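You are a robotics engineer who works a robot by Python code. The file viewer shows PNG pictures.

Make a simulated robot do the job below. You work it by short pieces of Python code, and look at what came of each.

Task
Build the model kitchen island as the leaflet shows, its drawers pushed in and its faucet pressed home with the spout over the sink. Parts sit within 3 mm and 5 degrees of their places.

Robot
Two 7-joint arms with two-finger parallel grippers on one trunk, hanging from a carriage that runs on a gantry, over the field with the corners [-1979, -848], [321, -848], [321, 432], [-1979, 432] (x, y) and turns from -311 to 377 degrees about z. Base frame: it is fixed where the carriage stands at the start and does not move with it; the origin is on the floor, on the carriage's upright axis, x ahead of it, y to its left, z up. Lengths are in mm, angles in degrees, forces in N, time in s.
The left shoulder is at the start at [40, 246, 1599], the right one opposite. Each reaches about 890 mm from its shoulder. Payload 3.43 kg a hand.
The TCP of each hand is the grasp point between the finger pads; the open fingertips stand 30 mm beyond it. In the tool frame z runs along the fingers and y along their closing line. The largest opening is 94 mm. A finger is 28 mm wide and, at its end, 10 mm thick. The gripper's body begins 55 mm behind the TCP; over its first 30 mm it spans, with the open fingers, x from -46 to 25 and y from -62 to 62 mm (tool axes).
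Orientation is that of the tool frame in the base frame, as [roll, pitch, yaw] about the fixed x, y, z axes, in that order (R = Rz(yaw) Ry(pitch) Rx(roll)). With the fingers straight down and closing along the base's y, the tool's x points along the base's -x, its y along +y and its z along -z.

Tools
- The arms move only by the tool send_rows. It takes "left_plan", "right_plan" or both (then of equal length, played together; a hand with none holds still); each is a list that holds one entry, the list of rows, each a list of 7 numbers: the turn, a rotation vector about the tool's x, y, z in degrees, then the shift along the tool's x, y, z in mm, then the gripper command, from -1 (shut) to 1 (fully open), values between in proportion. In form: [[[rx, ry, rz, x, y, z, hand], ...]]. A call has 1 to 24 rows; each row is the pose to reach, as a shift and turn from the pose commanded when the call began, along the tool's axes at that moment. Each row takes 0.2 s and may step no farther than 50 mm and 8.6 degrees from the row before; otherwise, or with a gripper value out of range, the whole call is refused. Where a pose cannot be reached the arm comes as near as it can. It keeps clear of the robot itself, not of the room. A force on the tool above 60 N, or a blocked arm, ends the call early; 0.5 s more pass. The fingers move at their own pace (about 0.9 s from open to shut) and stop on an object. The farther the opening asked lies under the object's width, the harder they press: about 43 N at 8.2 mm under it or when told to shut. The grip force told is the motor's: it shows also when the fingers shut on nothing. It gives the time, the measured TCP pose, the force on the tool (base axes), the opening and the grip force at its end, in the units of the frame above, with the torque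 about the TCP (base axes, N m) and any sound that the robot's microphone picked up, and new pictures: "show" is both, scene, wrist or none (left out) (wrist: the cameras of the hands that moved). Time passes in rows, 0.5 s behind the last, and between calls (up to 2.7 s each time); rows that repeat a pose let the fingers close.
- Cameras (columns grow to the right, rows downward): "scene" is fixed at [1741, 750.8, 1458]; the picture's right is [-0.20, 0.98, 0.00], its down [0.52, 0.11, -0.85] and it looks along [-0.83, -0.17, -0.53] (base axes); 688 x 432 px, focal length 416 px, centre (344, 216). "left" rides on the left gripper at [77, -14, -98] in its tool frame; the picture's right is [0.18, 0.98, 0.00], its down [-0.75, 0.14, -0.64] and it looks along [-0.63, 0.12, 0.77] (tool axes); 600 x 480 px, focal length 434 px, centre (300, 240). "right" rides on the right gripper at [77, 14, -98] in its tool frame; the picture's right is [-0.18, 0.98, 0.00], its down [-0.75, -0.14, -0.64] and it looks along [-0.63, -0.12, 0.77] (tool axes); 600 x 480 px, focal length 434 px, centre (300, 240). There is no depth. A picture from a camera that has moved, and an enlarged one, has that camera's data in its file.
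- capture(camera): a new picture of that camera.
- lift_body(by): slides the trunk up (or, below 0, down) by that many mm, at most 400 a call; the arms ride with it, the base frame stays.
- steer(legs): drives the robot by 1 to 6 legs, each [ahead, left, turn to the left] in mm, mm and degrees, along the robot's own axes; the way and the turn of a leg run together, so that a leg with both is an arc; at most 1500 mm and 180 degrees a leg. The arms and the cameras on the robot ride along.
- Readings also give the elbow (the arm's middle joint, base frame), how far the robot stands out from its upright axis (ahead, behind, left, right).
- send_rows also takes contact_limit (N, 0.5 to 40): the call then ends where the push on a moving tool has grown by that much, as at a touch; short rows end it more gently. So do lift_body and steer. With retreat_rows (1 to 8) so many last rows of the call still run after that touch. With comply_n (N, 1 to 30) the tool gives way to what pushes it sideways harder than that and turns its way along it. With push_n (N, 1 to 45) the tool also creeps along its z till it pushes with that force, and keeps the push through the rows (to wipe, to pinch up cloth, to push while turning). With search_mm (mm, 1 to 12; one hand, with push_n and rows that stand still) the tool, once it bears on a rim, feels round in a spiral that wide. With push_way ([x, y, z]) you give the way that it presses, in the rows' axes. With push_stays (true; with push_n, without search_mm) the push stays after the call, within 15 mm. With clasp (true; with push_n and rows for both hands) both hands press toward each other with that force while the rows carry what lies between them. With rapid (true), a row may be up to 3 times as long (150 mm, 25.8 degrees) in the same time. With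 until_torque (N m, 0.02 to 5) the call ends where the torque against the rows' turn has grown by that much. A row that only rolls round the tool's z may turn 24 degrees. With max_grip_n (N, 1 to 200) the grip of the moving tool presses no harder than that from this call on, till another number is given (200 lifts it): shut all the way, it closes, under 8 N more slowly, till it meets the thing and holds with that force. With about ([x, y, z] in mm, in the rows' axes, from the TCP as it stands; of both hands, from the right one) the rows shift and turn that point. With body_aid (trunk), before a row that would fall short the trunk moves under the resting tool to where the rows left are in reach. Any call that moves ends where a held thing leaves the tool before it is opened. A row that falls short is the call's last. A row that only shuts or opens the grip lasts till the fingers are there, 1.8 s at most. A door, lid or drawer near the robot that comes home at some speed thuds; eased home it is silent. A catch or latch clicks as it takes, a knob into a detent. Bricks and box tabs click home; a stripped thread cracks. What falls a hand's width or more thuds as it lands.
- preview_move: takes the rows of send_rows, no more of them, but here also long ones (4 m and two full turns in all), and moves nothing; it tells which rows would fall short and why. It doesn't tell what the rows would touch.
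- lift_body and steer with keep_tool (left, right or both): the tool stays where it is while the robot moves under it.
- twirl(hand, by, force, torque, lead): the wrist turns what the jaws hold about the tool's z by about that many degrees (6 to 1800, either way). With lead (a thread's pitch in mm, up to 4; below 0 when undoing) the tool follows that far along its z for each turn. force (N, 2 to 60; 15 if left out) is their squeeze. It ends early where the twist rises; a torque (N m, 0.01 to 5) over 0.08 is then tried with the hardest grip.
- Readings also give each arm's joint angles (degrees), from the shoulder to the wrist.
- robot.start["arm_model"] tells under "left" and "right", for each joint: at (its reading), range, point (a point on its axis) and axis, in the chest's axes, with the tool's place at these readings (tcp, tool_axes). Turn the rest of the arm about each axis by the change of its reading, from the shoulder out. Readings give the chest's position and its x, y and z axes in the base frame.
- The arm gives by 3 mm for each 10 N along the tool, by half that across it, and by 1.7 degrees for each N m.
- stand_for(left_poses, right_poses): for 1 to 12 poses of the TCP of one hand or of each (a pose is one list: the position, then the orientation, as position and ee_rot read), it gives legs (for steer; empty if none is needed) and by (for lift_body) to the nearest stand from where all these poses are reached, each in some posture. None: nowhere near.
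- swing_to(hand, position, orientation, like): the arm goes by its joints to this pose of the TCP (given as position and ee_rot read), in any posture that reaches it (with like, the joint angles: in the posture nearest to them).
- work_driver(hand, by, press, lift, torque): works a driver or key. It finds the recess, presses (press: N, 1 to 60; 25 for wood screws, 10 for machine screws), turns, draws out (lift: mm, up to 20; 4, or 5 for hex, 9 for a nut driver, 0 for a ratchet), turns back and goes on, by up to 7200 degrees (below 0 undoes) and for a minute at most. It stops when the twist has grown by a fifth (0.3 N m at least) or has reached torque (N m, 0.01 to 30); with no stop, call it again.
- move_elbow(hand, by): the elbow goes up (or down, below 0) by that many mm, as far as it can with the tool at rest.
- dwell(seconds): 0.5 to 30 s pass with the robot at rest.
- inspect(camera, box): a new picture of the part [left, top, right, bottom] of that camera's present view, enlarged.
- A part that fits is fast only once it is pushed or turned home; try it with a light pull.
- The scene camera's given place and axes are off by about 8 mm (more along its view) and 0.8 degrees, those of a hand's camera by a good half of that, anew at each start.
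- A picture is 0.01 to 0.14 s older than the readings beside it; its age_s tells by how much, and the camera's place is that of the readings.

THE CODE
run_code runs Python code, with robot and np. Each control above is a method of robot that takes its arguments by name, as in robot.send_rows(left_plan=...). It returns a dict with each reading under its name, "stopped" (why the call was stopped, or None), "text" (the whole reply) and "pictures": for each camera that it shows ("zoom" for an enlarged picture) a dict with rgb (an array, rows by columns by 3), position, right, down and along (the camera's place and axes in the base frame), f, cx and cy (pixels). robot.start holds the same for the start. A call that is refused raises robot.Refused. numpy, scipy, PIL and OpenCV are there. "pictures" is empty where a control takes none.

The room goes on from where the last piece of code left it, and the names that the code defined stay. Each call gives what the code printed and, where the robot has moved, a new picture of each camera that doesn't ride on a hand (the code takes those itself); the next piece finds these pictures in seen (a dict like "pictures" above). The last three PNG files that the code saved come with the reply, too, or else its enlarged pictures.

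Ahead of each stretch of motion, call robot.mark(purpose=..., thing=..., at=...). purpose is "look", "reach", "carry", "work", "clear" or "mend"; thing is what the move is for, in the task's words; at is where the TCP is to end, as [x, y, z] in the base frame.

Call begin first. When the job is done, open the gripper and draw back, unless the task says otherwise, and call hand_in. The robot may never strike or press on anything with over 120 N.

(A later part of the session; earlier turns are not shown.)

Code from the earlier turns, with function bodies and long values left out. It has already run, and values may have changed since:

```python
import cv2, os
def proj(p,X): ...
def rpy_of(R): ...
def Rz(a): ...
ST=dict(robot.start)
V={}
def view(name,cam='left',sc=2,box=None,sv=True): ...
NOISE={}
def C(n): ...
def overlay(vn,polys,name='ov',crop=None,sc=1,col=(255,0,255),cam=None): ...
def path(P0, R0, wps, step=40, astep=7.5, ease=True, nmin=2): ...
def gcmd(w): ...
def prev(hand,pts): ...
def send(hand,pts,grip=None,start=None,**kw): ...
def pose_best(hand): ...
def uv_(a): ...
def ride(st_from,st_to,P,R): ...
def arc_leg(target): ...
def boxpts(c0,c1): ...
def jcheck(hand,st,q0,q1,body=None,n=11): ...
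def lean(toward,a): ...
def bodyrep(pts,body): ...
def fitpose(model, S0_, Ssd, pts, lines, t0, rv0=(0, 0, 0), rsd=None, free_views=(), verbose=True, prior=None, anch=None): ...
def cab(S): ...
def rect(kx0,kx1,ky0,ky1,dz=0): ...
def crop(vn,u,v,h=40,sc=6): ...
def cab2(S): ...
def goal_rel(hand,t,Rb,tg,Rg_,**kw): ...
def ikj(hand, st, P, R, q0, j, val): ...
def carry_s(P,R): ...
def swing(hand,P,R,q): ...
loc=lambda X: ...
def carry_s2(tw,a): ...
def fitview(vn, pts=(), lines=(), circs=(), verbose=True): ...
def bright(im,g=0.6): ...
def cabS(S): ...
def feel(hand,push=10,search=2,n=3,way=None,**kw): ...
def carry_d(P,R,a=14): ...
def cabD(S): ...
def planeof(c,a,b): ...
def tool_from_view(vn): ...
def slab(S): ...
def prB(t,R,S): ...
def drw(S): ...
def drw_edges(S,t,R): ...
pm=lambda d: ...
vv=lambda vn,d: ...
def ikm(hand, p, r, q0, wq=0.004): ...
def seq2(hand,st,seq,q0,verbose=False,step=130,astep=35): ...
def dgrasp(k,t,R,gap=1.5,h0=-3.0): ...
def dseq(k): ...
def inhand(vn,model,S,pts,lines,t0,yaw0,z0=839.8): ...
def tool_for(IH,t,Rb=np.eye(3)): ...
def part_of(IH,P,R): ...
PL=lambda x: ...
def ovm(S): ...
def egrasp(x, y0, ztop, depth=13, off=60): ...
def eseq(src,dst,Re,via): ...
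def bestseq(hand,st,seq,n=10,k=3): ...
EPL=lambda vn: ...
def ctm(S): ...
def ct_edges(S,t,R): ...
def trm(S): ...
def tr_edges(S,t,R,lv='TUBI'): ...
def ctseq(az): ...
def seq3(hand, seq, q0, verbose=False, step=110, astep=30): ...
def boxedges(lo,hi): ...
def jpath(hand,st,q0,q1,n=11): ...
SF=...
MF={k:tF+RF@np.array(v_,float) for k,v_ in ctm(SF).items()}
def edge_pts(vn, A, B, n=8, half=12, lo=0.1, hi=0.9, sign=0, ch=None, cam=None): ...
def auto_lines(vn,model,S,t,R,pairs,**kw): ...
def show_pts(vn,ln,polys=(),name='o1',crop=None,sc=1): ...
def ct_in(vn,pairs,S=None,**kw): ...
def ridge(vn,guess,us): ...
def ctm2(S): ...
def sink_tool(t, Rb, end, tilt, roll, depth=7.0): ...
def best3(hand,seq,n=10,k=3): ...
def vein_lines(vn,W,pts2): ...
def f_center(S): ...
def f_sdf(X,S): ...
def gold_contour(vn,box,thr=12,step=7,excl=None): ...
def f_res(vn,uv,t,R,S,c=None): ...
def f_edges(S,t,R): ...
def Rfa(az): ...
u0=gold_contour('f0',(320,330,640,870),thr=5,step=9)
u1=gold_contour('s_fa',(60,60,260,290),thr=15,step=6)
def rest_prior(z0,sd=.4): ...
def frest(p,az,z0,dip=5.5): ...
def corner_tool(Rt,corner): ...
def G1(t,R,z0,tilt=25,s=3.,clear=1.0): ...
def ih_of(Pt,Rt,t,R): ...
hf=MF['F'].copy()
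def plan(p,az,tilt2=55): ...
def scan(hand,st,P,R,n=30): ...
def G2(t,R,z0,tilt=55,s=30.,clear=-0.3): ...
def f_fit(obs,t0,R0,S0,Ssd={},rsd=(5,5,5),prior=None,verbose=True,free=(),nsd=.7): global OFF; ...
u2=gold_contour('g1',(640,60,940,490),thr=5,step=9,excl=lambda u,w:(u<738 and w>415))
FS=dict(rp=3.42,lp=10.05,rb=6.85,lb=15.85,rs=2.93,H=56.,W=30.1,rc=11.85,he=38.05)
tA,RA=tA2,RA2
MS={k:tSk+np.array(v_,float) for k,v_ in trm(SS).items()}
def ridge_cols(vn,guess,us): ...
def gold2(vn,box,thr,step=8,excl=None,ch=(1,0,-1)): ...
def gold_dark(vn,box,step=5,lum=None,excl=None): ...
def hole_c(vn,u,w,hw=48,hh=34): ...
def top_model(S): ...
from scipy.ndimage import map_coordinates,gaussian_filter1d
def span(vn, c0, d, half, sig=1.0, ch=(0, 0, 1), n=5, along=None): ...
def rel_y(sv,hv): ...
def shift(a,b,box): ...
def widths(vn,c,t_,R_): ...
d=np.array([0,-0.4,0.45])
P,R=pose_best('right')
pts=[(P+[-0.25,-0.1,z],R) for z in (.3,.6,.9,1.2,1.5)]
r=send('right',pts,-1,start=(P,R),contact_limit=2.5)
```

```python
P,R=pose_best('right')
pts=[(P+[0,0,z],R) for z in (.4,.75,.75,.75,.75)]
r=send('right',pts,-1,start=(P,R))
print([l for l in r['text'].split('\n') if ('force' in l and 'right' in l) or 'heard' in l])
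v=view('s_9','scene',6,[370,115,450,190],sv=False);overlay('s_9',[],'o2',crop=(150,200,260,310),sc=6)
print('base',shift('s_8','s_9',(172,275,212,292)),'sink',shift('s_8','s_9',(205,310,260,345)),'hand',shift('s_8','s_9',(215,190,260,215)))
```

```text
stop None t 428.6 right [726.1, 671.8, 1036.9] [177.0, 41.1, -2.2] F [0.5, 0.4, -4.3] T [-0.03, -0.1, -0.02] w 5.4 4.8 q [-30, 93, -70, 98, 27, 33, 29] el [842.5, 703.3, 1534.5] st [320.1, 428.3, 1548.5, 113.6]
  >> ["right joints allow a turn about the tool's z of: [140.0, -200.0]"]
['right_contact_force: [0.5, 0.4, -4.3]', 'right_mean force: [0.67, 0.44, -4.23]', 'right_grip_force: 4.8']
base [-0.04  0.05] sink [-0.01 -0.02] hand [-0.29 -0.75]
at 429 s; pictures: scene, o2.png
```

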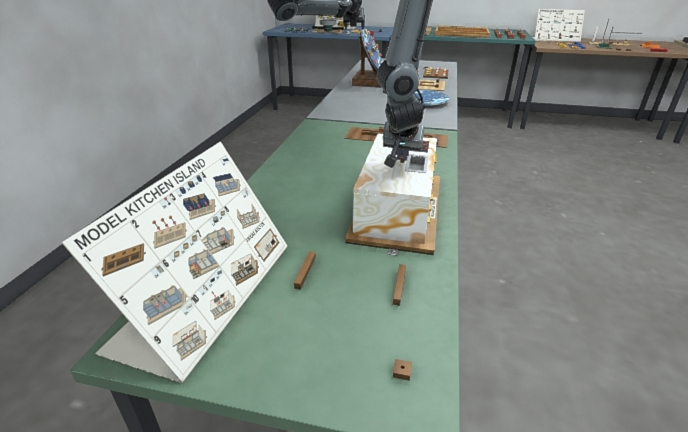

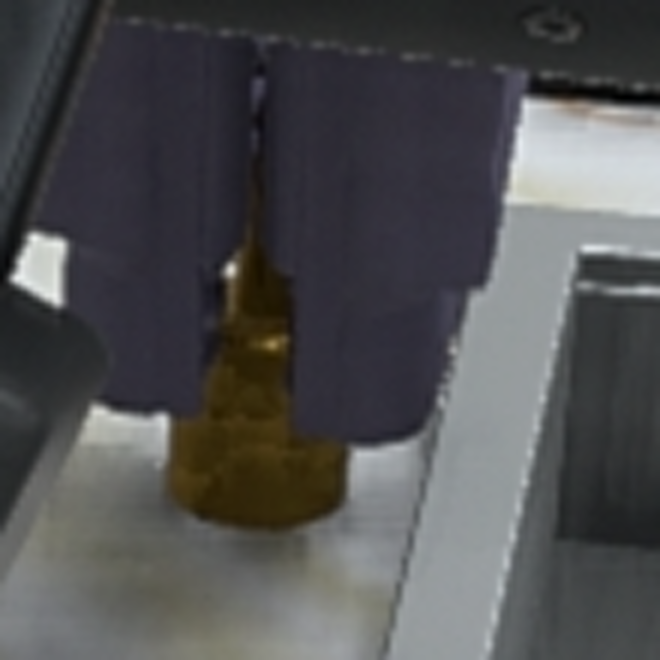

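```python
P,R=pose_best('right')
Pend=P+[120,0,135]
robot.mark(purpose='clear',thing='faucet',at=[float(x) for x in Pend])
pts=path(P,R,[(P+[20,0,12],R),(Pend,R)],step=26);prev('right',pts)
r=send('right',[(P,R)],gcmd(18),start=(P,R),max_grip_n=200)
assert ST['right_gripper_width']>15
P,R=pose_best('right')
pts=path(P,R,[(P+[20,0,12],R),(Pend,R)],step=26)
g=[gcmd(18)]*3+list(np.linspace(gcmd(18),gcmd(80),len(pts)-3))
print([p[0].round().tolist() for p in pts],np.round(g,2))
r=send('right',pts,g,start=(P,R))
v=view('z1','right',3)
v=view('s_end','scene',6,[330,110,470,270])
```

```text
preview: every row is in reach
stop None t 429.4 right [726.1, 672.0, 1037.6] [177.0, 41.1, -2.2] F [0.6, 0.2, 0.3] T [-0.01, -0.01, 0.03] w 18.4 0.0 q [-30, 93, -70, 98, 27, 33, 29] el [836.9, 700.8, 1539.9] st [320.1, 428.4, 1548.6, 113.6]
  >> ["right joints allow a turn about the tool's z of: [140.0, -200.0]"]
[[737.0, 671.0, 1044.0], [756.0, 671.0, 1058.0], [775.0, 671.0, 1074.0], [792.0, 671.0, 1091.0], [808.0, 671.0, 1109.0], [823.0, 671.0, 1129.0], [836.0, 671.0, 1149.0], [844.0, 671.0, 1165.0], [847.0, 671.0, 1172.0]] [-0.62 -0.62 -0.62 -0.62 -0.35 -0.09  0.17  0.44  0.7 ]
stop None t 431.6 right [846.7, 670.3, 1170.6] [177.3, 40.9, -2.0] F [-0.7, 0.6, -1.0] T [-0.01, 0.02, 0.02] w 80.4 0.2 q [-32, 106, -92, 91, 62, 46, 48] el [823.4, 729.4, 1602.9] st [320.1, 428.4, 1548.5, 113.6]
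  >> ["right joints allow a turn about the tool's z of: [200.0, -220.0]"]
at 432 s; pictures: scene, z1.png, s_end.png
```

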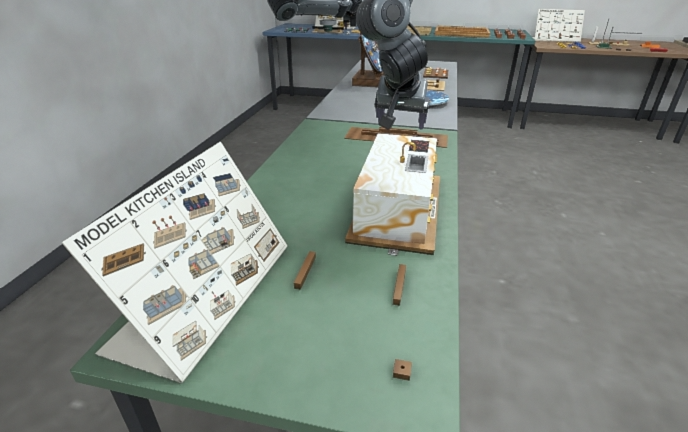

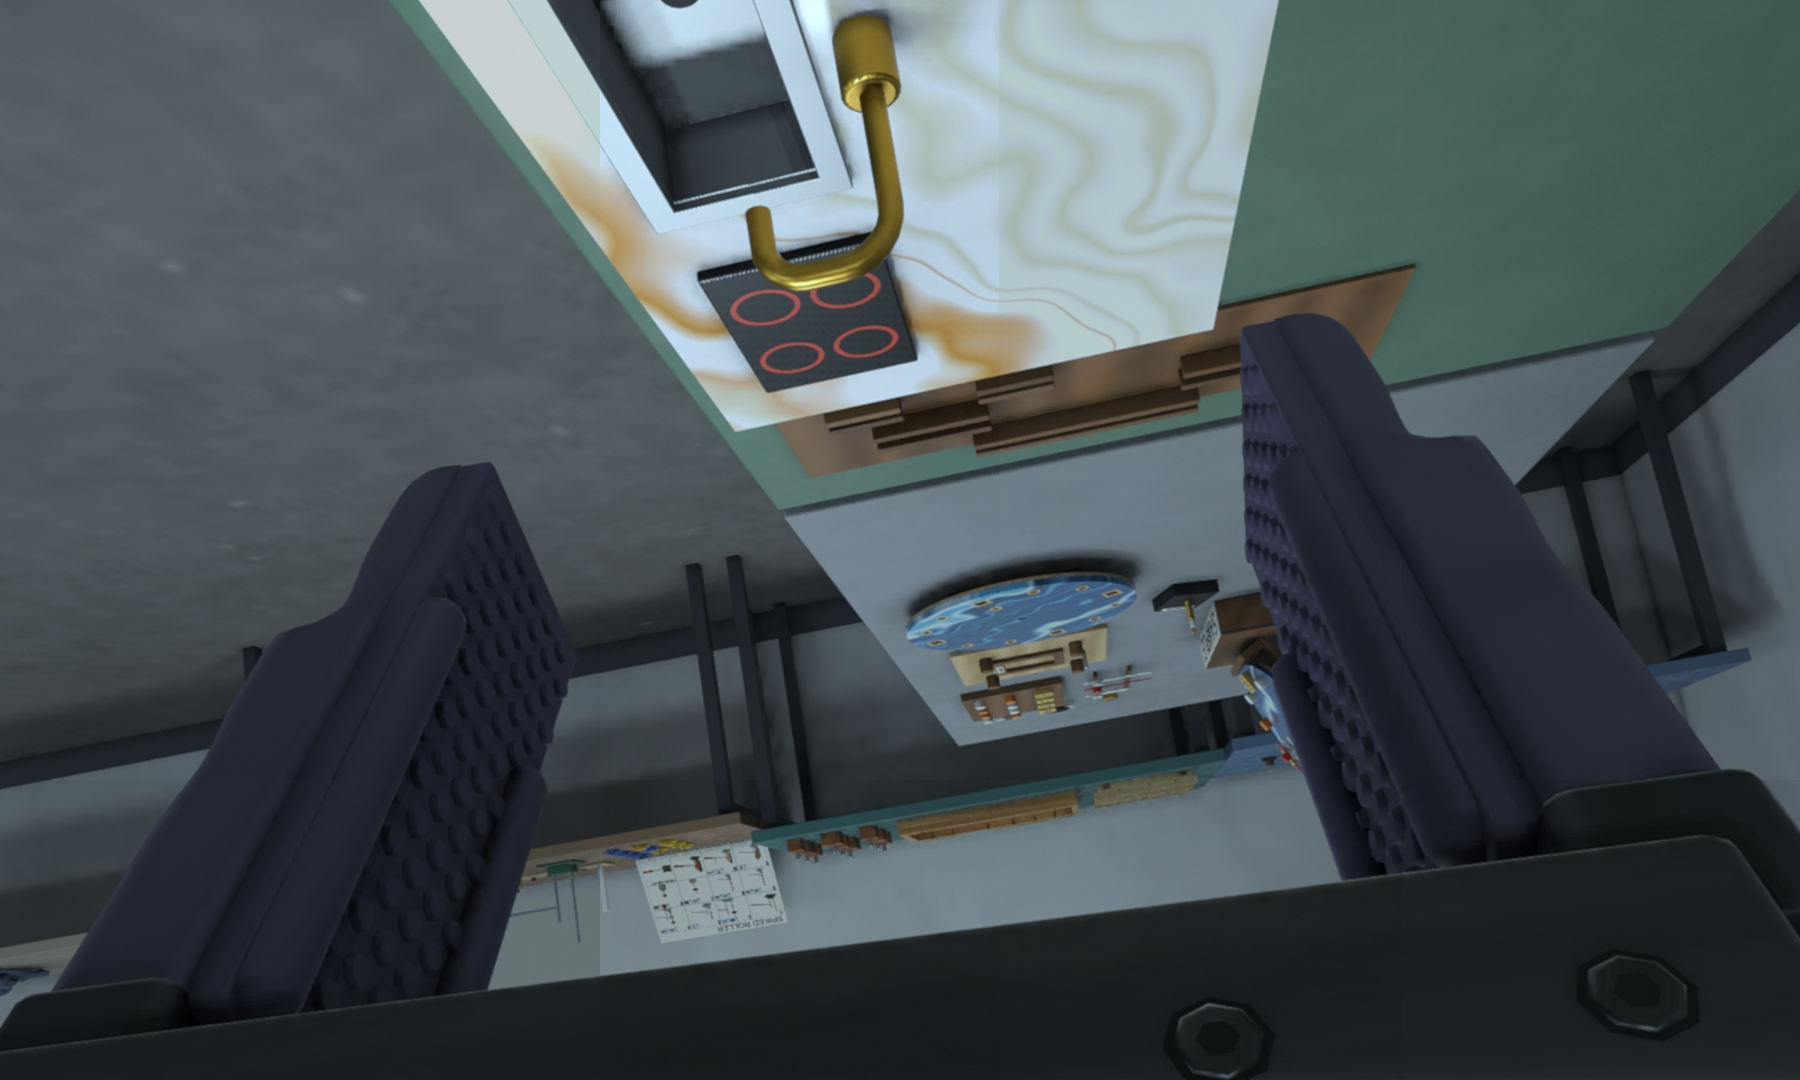

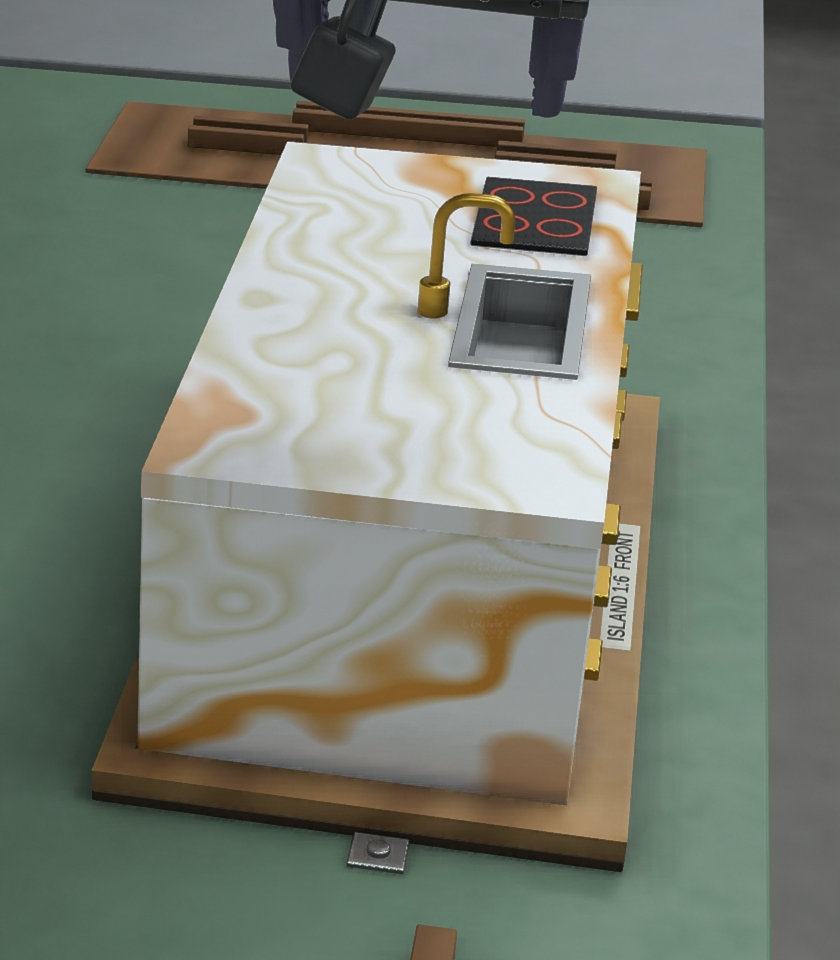

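```python
for nm,ref,box in [('counter near-back corner','s_g',(125,440,260,500)),('counter near-front corner','s_g',(530,480,604,545)),('counter far-back corner','s_g',(270,130,380,175)),('panel B','s_b',(130,600,330,760)),('low drawer handle','s_b',(578,630,606,690)),('mid drawer handle','s_b',(596,560,613,610)),('top drawer handle','s_g',(603,500,622,550)),('oven handle','s_g',(627,255,648,325)),('door handles','s_g',(618,338,634,380))]:
    print(nm,(shift(ref,'s_end',box)/2.5).round(2),'mm')
fitview('z1',pts=[(MF['Tmb'],1213,329),(MF['Tmf'],735,431),(MS['Imf']+[.16,.4,.77],674,212),(MS['Imb']+[.16,.4,.77],819,177)],lines=[(MF['Tmb'],MF['Tpb'],1279,0),(MF['Tmf'],MF['Tpf'],419,0)])
def hue_contour(vn,box,step):
    x0,y0,x1,y1=box;im=cv2.GaussianBlur(V[vn]['rgb'][y0:y1,x0:x1],(0,0),.7).astype(float);r_,g_,b_=im[...,0],im[...,1],im[...,2]
    m=((b_<.62*g_)&(g_>.6*r_)&(r_>45)).astype(np.uint8);m=cv2.morphologyEx(m,cv2.MORPH_CLOSE,np.ones((5,5),np.uint8))
    return max(cv2.findContours(m,cv2.RETR_EXTERNAL,cv2.CHAIN_APPROX_NONE)[0],key=len)[:,0,:][::step]+[x0+.5,y0+.5]
uz=hue_contour('z1',(735,5,912,298),6);us=hue_contour('s_end',(410,188,522,325),4)
tz,Rz_,_=f_fit([('z1',uz,.3),('s_end',us,.4)],hf.copy(),np.eye(3),FS,rsd=(1,1,10),prior=lambda t,R,S:list((t[:2]-hf[:2])/.5),free=('z1',))
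print('faucet rpy',rpy_of(Rz_).round(1),'base z above counter',round(tz[2]-991.65,2))
overlay('z1',f_edges(FS,hf+OFF['z1'],np.eye(3)),'o1',crop=(640,0,1000,420),sc=2);overlay('s_end',f_edges(FS,hf,np.eye(3))+ct_edges(SF,np.array([691.4,663.9,991.7]),Rz(.06))[:2],'o2',crop=(120,120,680,570),sc=2)
print(ST['left_gripper_width'],ST['left_position'])
```

```text
counter near-back corner [-0.06  0.02] mm
counter near-front corner [-0.1   0.12] mm
counter far-back corner [-0.12  0.04] mm
panel B [0.27 0.03] mm
low drawer handle [0.06 0.06] mm
mid drawer handle [0.09 0.04] mm
top drawer handle [-0.02  0.  ] mm
oven handle [-0.01  0.04] mm
door handles [-0.02  0.05] mm
z1 noise [ 0.4   0.13  0.42  0.02  0.03 -0.01] res [-0.4 -1.9  0.2 -1.1 -0.   0.9  0.7  1.4  0.1 -0.1]
t [700.69 669.75 991.8 ] +- [0.67 0.2  0.36 0.27 0.6  0.85] axis [0.002 0.016 1.   ] spout [-0.063  0.998 -0.016] {} [0.44, 0.84] {'z1': [-1.53, 0.81, -1.36]}
faucet rpy [-0.9  0.2  3.6] base z above counter 0.15
70.5 [-381.2, 309.8, 1197.1]
at 432 s; pictures: o1.png, o2.png
```

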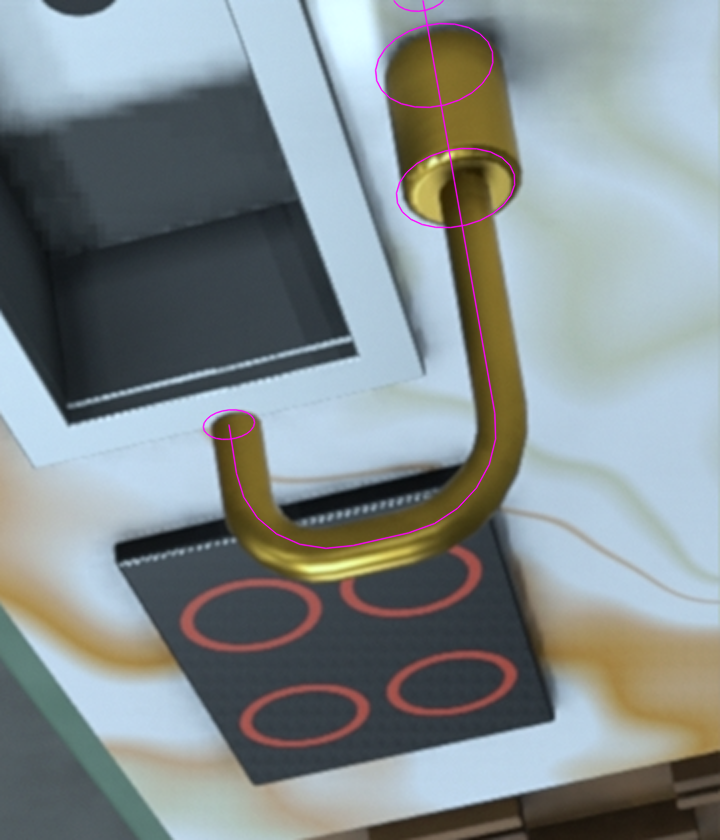

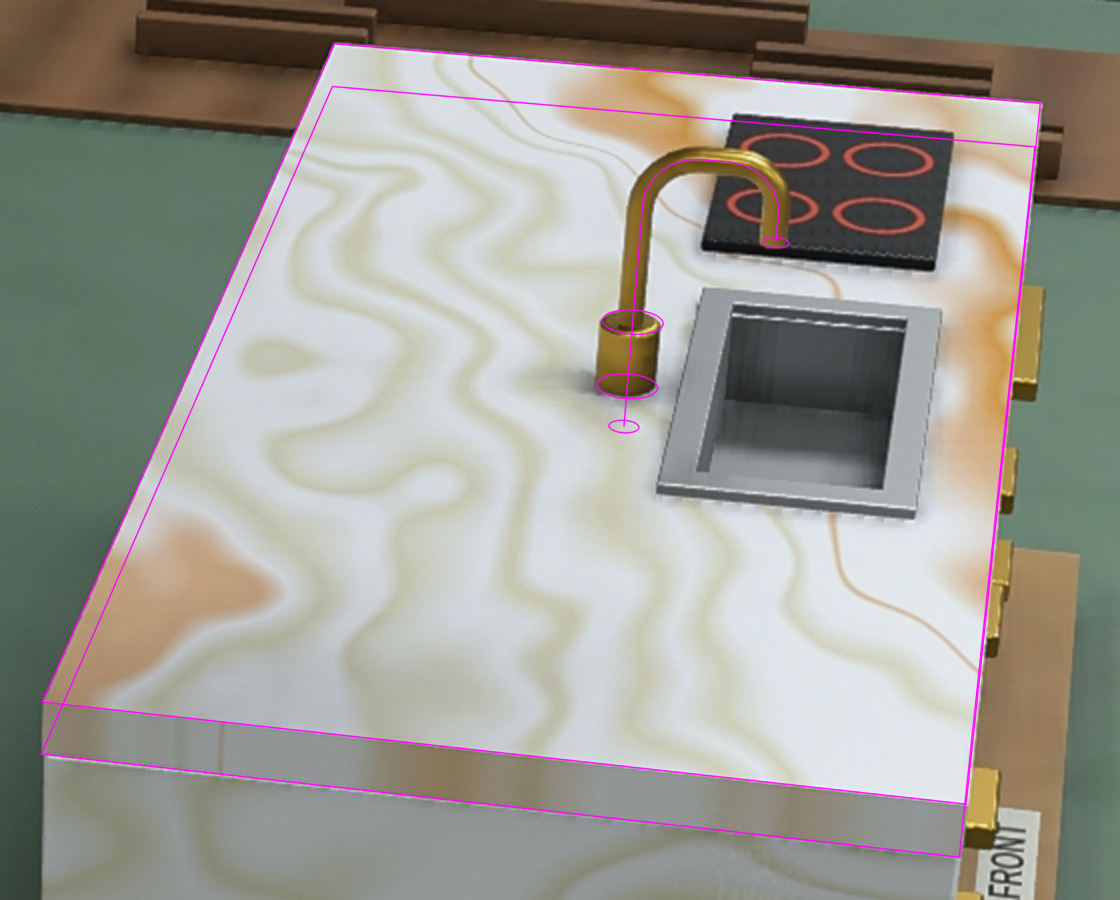

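```python
v=view('z2','right',6,[235,0,315,105],sv=False);NOISE['z2']=NOISE['z1']
for k in ('position','right','down','along'): V['z2'][k]=V['z1'][k]
def f_edge_pts(vn,t,R,half,sig,stepmm=1.5):
    c=C(vn);im=V[vn]['rgb'].astype(float);g=(im[...,2]+8)/(im[...,1]+8);out=[]
    L=np.r_[f_center(FS),[[0,FS['W'],FS['he']+2]]];L[0,2]=24;s=np.r_[0,np.cumsum(np.linalg.norm(np.diff(L,axis=0),axis=1))]
    P_=lambda a:np.array([np.interp(a,s,L[:,i]) for i in range(3)])
    items=[(P_(a),P_(a+.5)-P_(a-.5),FS['rs']) for a in np.arange(.5,s[-1]-.5,stepmm)]+[(np.array([0,0,z]),np.array([0,0,1.]),FS['rb']) for z in np.arange(3,13.1,stepmm)]
    for X,T,r_ in items:
        Xw=t+R@X;nn=np.cross(R@T,Xw-c['position']);nn/=np.linalg.norm(nn)
        for sg in (1,-1):
            p=proj(c,Xw+sg*r_*nn)[0];d=p-proj(c,Xw)[0];d/=np.linalg.norm(d);al=np.array([-d[1],d[0]]);u=np.arange(-half,half,.2)
            pr=np.mean([map_coordinates(g,[p[1]+k*al[1]+u*d[1]-.5,p[0]+k*al[0]+u*d[0]-.5],order=1,mode='nearest') for k in(-1,0,1)],0)
            dg=gaussian_filter1d(pr,sig*5,order=1);out.append(p+u[np.argmax(dg)]*d)
    return np.array(out)
tz,Rz_=hf+[0.3,-0.3,0],np.eye(3);off=np.zeros(3)
for it in range(2):
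    uz=f_edge_pts('z2',tz+off,Rz_,12 if it==0 else 7,1.2);us=f_edge_pts('s_end',tz,Rz_,3.5,.6,2.5)
    tz,Rz_,_=f_fit([('z2',uz,.15),('s_end',us,.3)],tz,Rz_,FS,dict(rs=.2,rb=.2,W=.3,H=.3,rc=.5),rsd=(3,.5,10),prior=lambda t,R,S:list((t-hf)/[.6,.6,.3]),free=('z2',));off=OFF['z2']
    print('faucet rpy',rpy_of(Rz_).round(2))
show_pts('z2',[('z2',0,0,u,w) for u,w in uz],f_edges(FS,tz+off,Rz_),'o1',sc=2)
```

```text
t [701.95 670.25 991.66] +- [1.09 0.1  0.28 0.14 1.02 0.57] axis [0.022 0.001 1.   ] spout [-0.123  0.992  0.001] {'rs': 2.73, 'rb': 6.64, 'W': 30.44, 'H': 56.03, 'rc': 11.62} [0.2, 0.29] {'z2': [1.91, 0.1, 1.16]}
faucet rpy [0.08 1.27 7.07]
t [701.67 670.26 991.69] +- [0.78 0.1  0.27 0.1  0.56 0.49] axis [0.028 0.001 1.   ] spout [-0.129  0.992  0.003] {'rs': 2.75, 'rb': 6.66, 'W': 30.54, 'H': 56.06, 'rc': 11.64} [0.11, 0.28] {'z2': [1.3, 0.14, 0.76]}
faucet rpy [0.15 1.6  7.39]
at 432 s; pictures: o1.png
```

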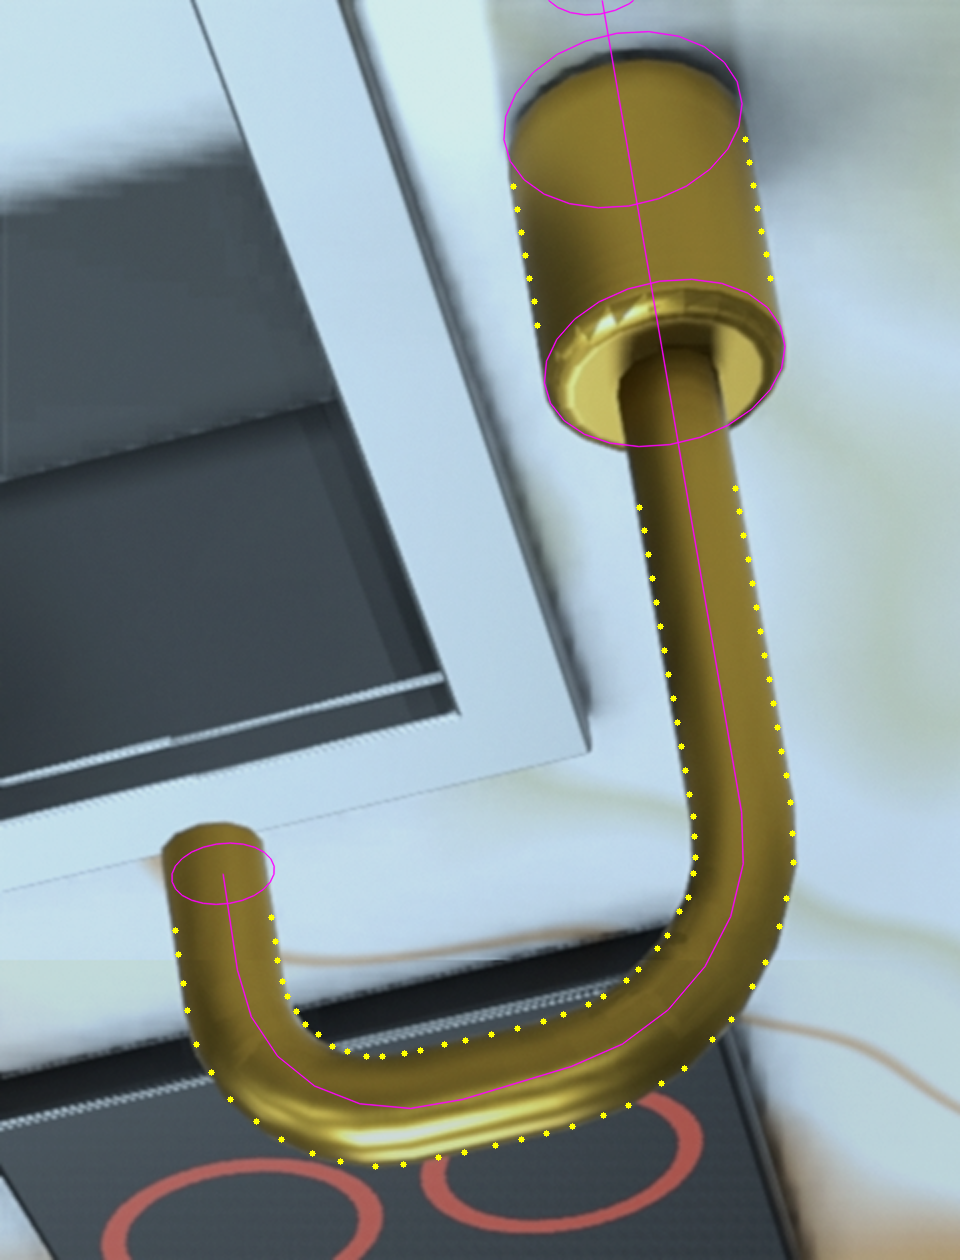

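```python
from scipy.interpolate import CubicSpline
_f_sdf0=f_sdf
def f_curve(S):
    # planar centre line: nominal arcs plus a smooth normal offset
    a=np.linspace(0,np.pi/2,9);rc=11.85;H=56.;W=30.1
    L=np.array([[0,z] for z in(15,25,35)]+[[rc-rc*np.cos(x),H-rc+rc*np.sin(x)] for x in a]+[[W/2,H]]+[[W-rc+rc*np.sin(x),H-rc+rc*np.cos(x)] for x in a]+[[W,41.],[W,S['he']]])
    s=np.r_[0,np.cumsum(np.linalg.norm(np.diff(L,axis=0),axis=1))];T=np.gradient(L,s,axis=0);T/=np.linalg.norm(T,axis=1)[:,None];N=np.c_[-T[:,1],T[:,0]]
    ks=np.array([0,12,22,31,38,45,51,58,65,72,79]);o=CubicSpline(ks,[0,0,0]+[S['o%d'%i] for i in range(8)],bc_type='natural')(s)
    return L+o[:,None]*N
def f_sdf(X,S):
    if 'o0' not in S: return _f_sdf0(X,S)
    def cyl(X,y0,r,z0,z1,k):
        d=np.stack([np.hypot(X[...,0],X[...,1]-y0)-r+k,np.abs(X[...,2]-(z0+z1)/2)-(z1-z0)/2+k],-1)
        return np.minimum(d.max(-1),0)+np.linalg.norm(np.maximum(d,0),axis=-1)-k
    L=f_curve(S);A=L[:-2];B=L[1:-1]-A;Y=X[...,None,1:]-A
    h=np.clip((Y*B).sum(-1)/(B*B).sum(-1),0,1);d2=((Y-h[...,None]*B)**2).sum(-1).min(-1)
    tube=np.sqrt(d2+X[...,0]**2)-S['rs']
    tube=np.where((X[...,1]>15)&(X[...,2]<41.5),cyl(X,(L[-1,0]+L[-2,0])/2,S['rs'],S['he'],48,.2),tube)
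    return np.minimum.reduce([cyl(X,0,S['rp'],-S['lp'],2,.8),cyl(X,0,S['rb'],0,S['lb'],.8),tube])
SF0=dict(FS,**{'o%d'%i:0. for i in range(8)});sdv=dict(rp=.3,rb=.3,rs=.3,lb=.4,lp=.4,he=1.5,**{'o%d'%i:1.5 for i in range(8)})
tL,RL,SL=f_fit([('f0',u0,.2),('s_fa',u1,.35),('g1',u2,.15)],tA,RA,SF0,sdv,prior=rest_prior(839.8,.8),free=('f0','g1'),nsd=1.)
cv3=lambda S,t,R:[t+np.c_[np.zeros(len(f_curve(S))),f_curve(S)]@R.T]
show_pts('f0',[('f0',0,0,u,w) for u,w in u0],cv3(SL,tL+OFF['f0'],RL),'o2',crop=(300,320,640,560),sc=3)
uz2=np.r_[uz,np.array([[175,836],[195,826],[215,823],[240,826],[255,835],[164,870],[167,900],[266,870],[269,895]])/2]
tz2,Rz2,_=f_fit([('z2',uz2,.15),('s_end',us,.3)],tz,np.eye(3),SL,dict(rs=.2,rb=.2),rsd=(3,.4,10),prior=lambda t,R,S:list((t-hf)/[.6,.6,.3]),free=('z2',))
print('faucet rpy',rpy_of(Rz2).round(2))
show_pts('z2',[('z2',0,0,u,w) for u,w in uz2],cv3(SL,tz2+OFF['z2'],Rz2)+f_edges(dict(FS,he=SL['he'],W=f_curve(SL)[-1,0]),tz2+OFF['z2'],Rz2)[1:4],'o1',sc=2)
```

```text
t [1168.11  722.47  847.96] +- [0.38 0.06 0.39 0.2  0.1  0.08] axis [ 0.986  0.138 -0.093] spout [ 0.138 -0.99  -0.007] {'rp': 3.37, 'rb': 6.79, 'rs': 2.87, 'lb': 15.77, 'lp': 10.01, 'he': 37.94, 'o0': -0.28, 'o1': -0.7, 'o2': -0.4, 'o3': -0.19, 'o4': 0.46, 'o5': 1.1, 'o6': -0.06, 'o7': 0.02} [0.08, 0.13, 0.07] {'f0': [1.01, -0.45, -0.06], 'g1': [-0.09, 0.06, -1.37]}
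t [701.06 670.2  991.75] +- [0.49 0.09 0.2  0.09 0.46 0.39] axis [-0.009 -0.     1.   ] spout [0.012 1.    0.   ] {'rs': 2.77, 'rb': 6.7} [0.09, 0.25] {'z2': [0.21, 0.35, -0.06]}
faucet rpy [ 0.03 -0.5  -0.67]
at 432 s; pictures: o2.png, o1.png
```

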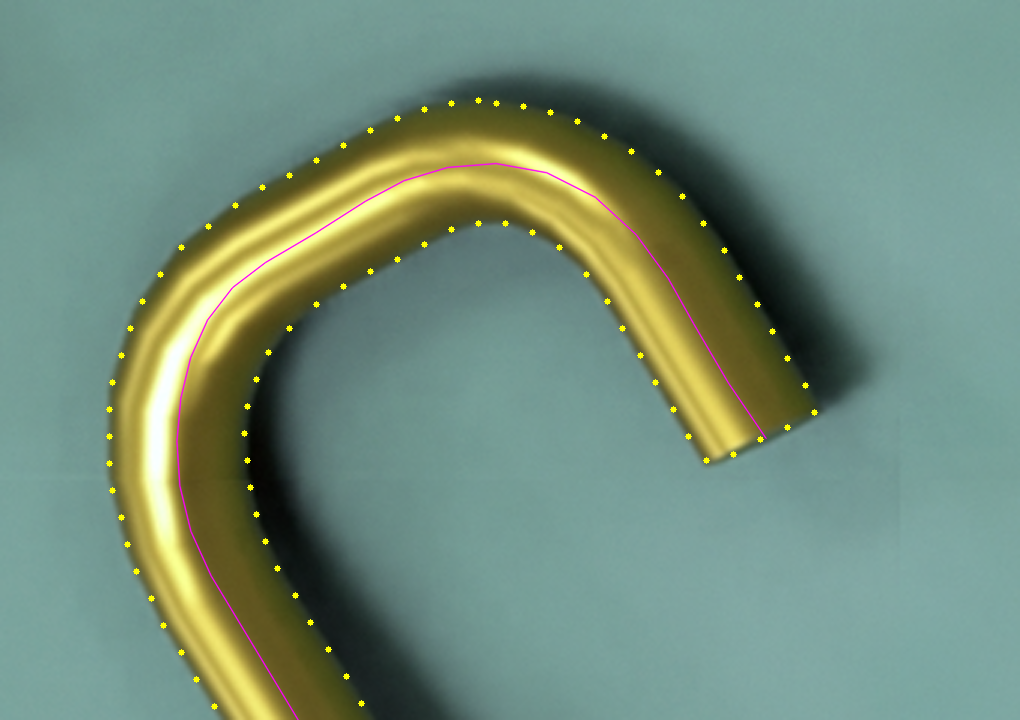

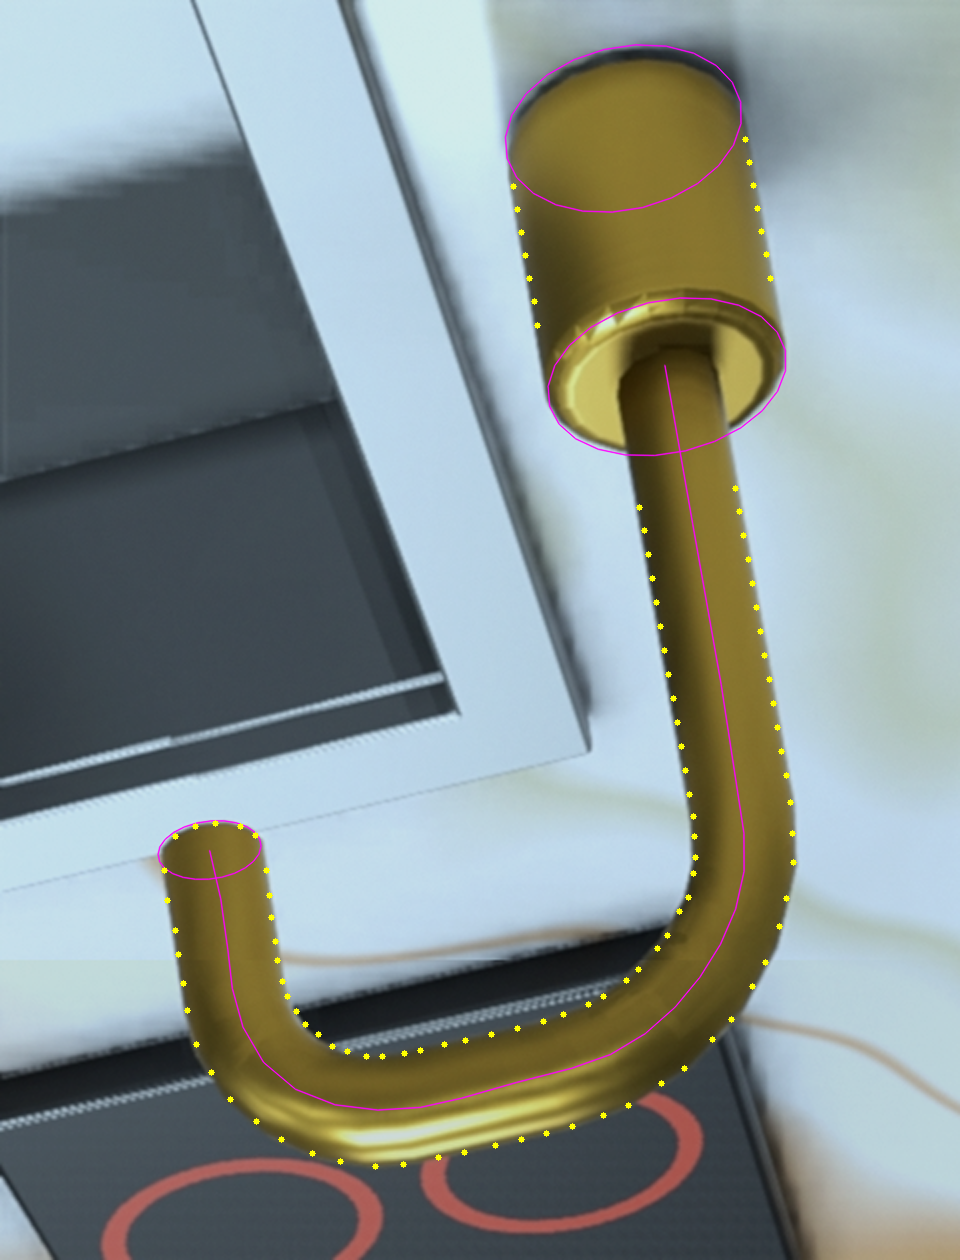

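Request:
hand_in()

```text
Handed in.
```

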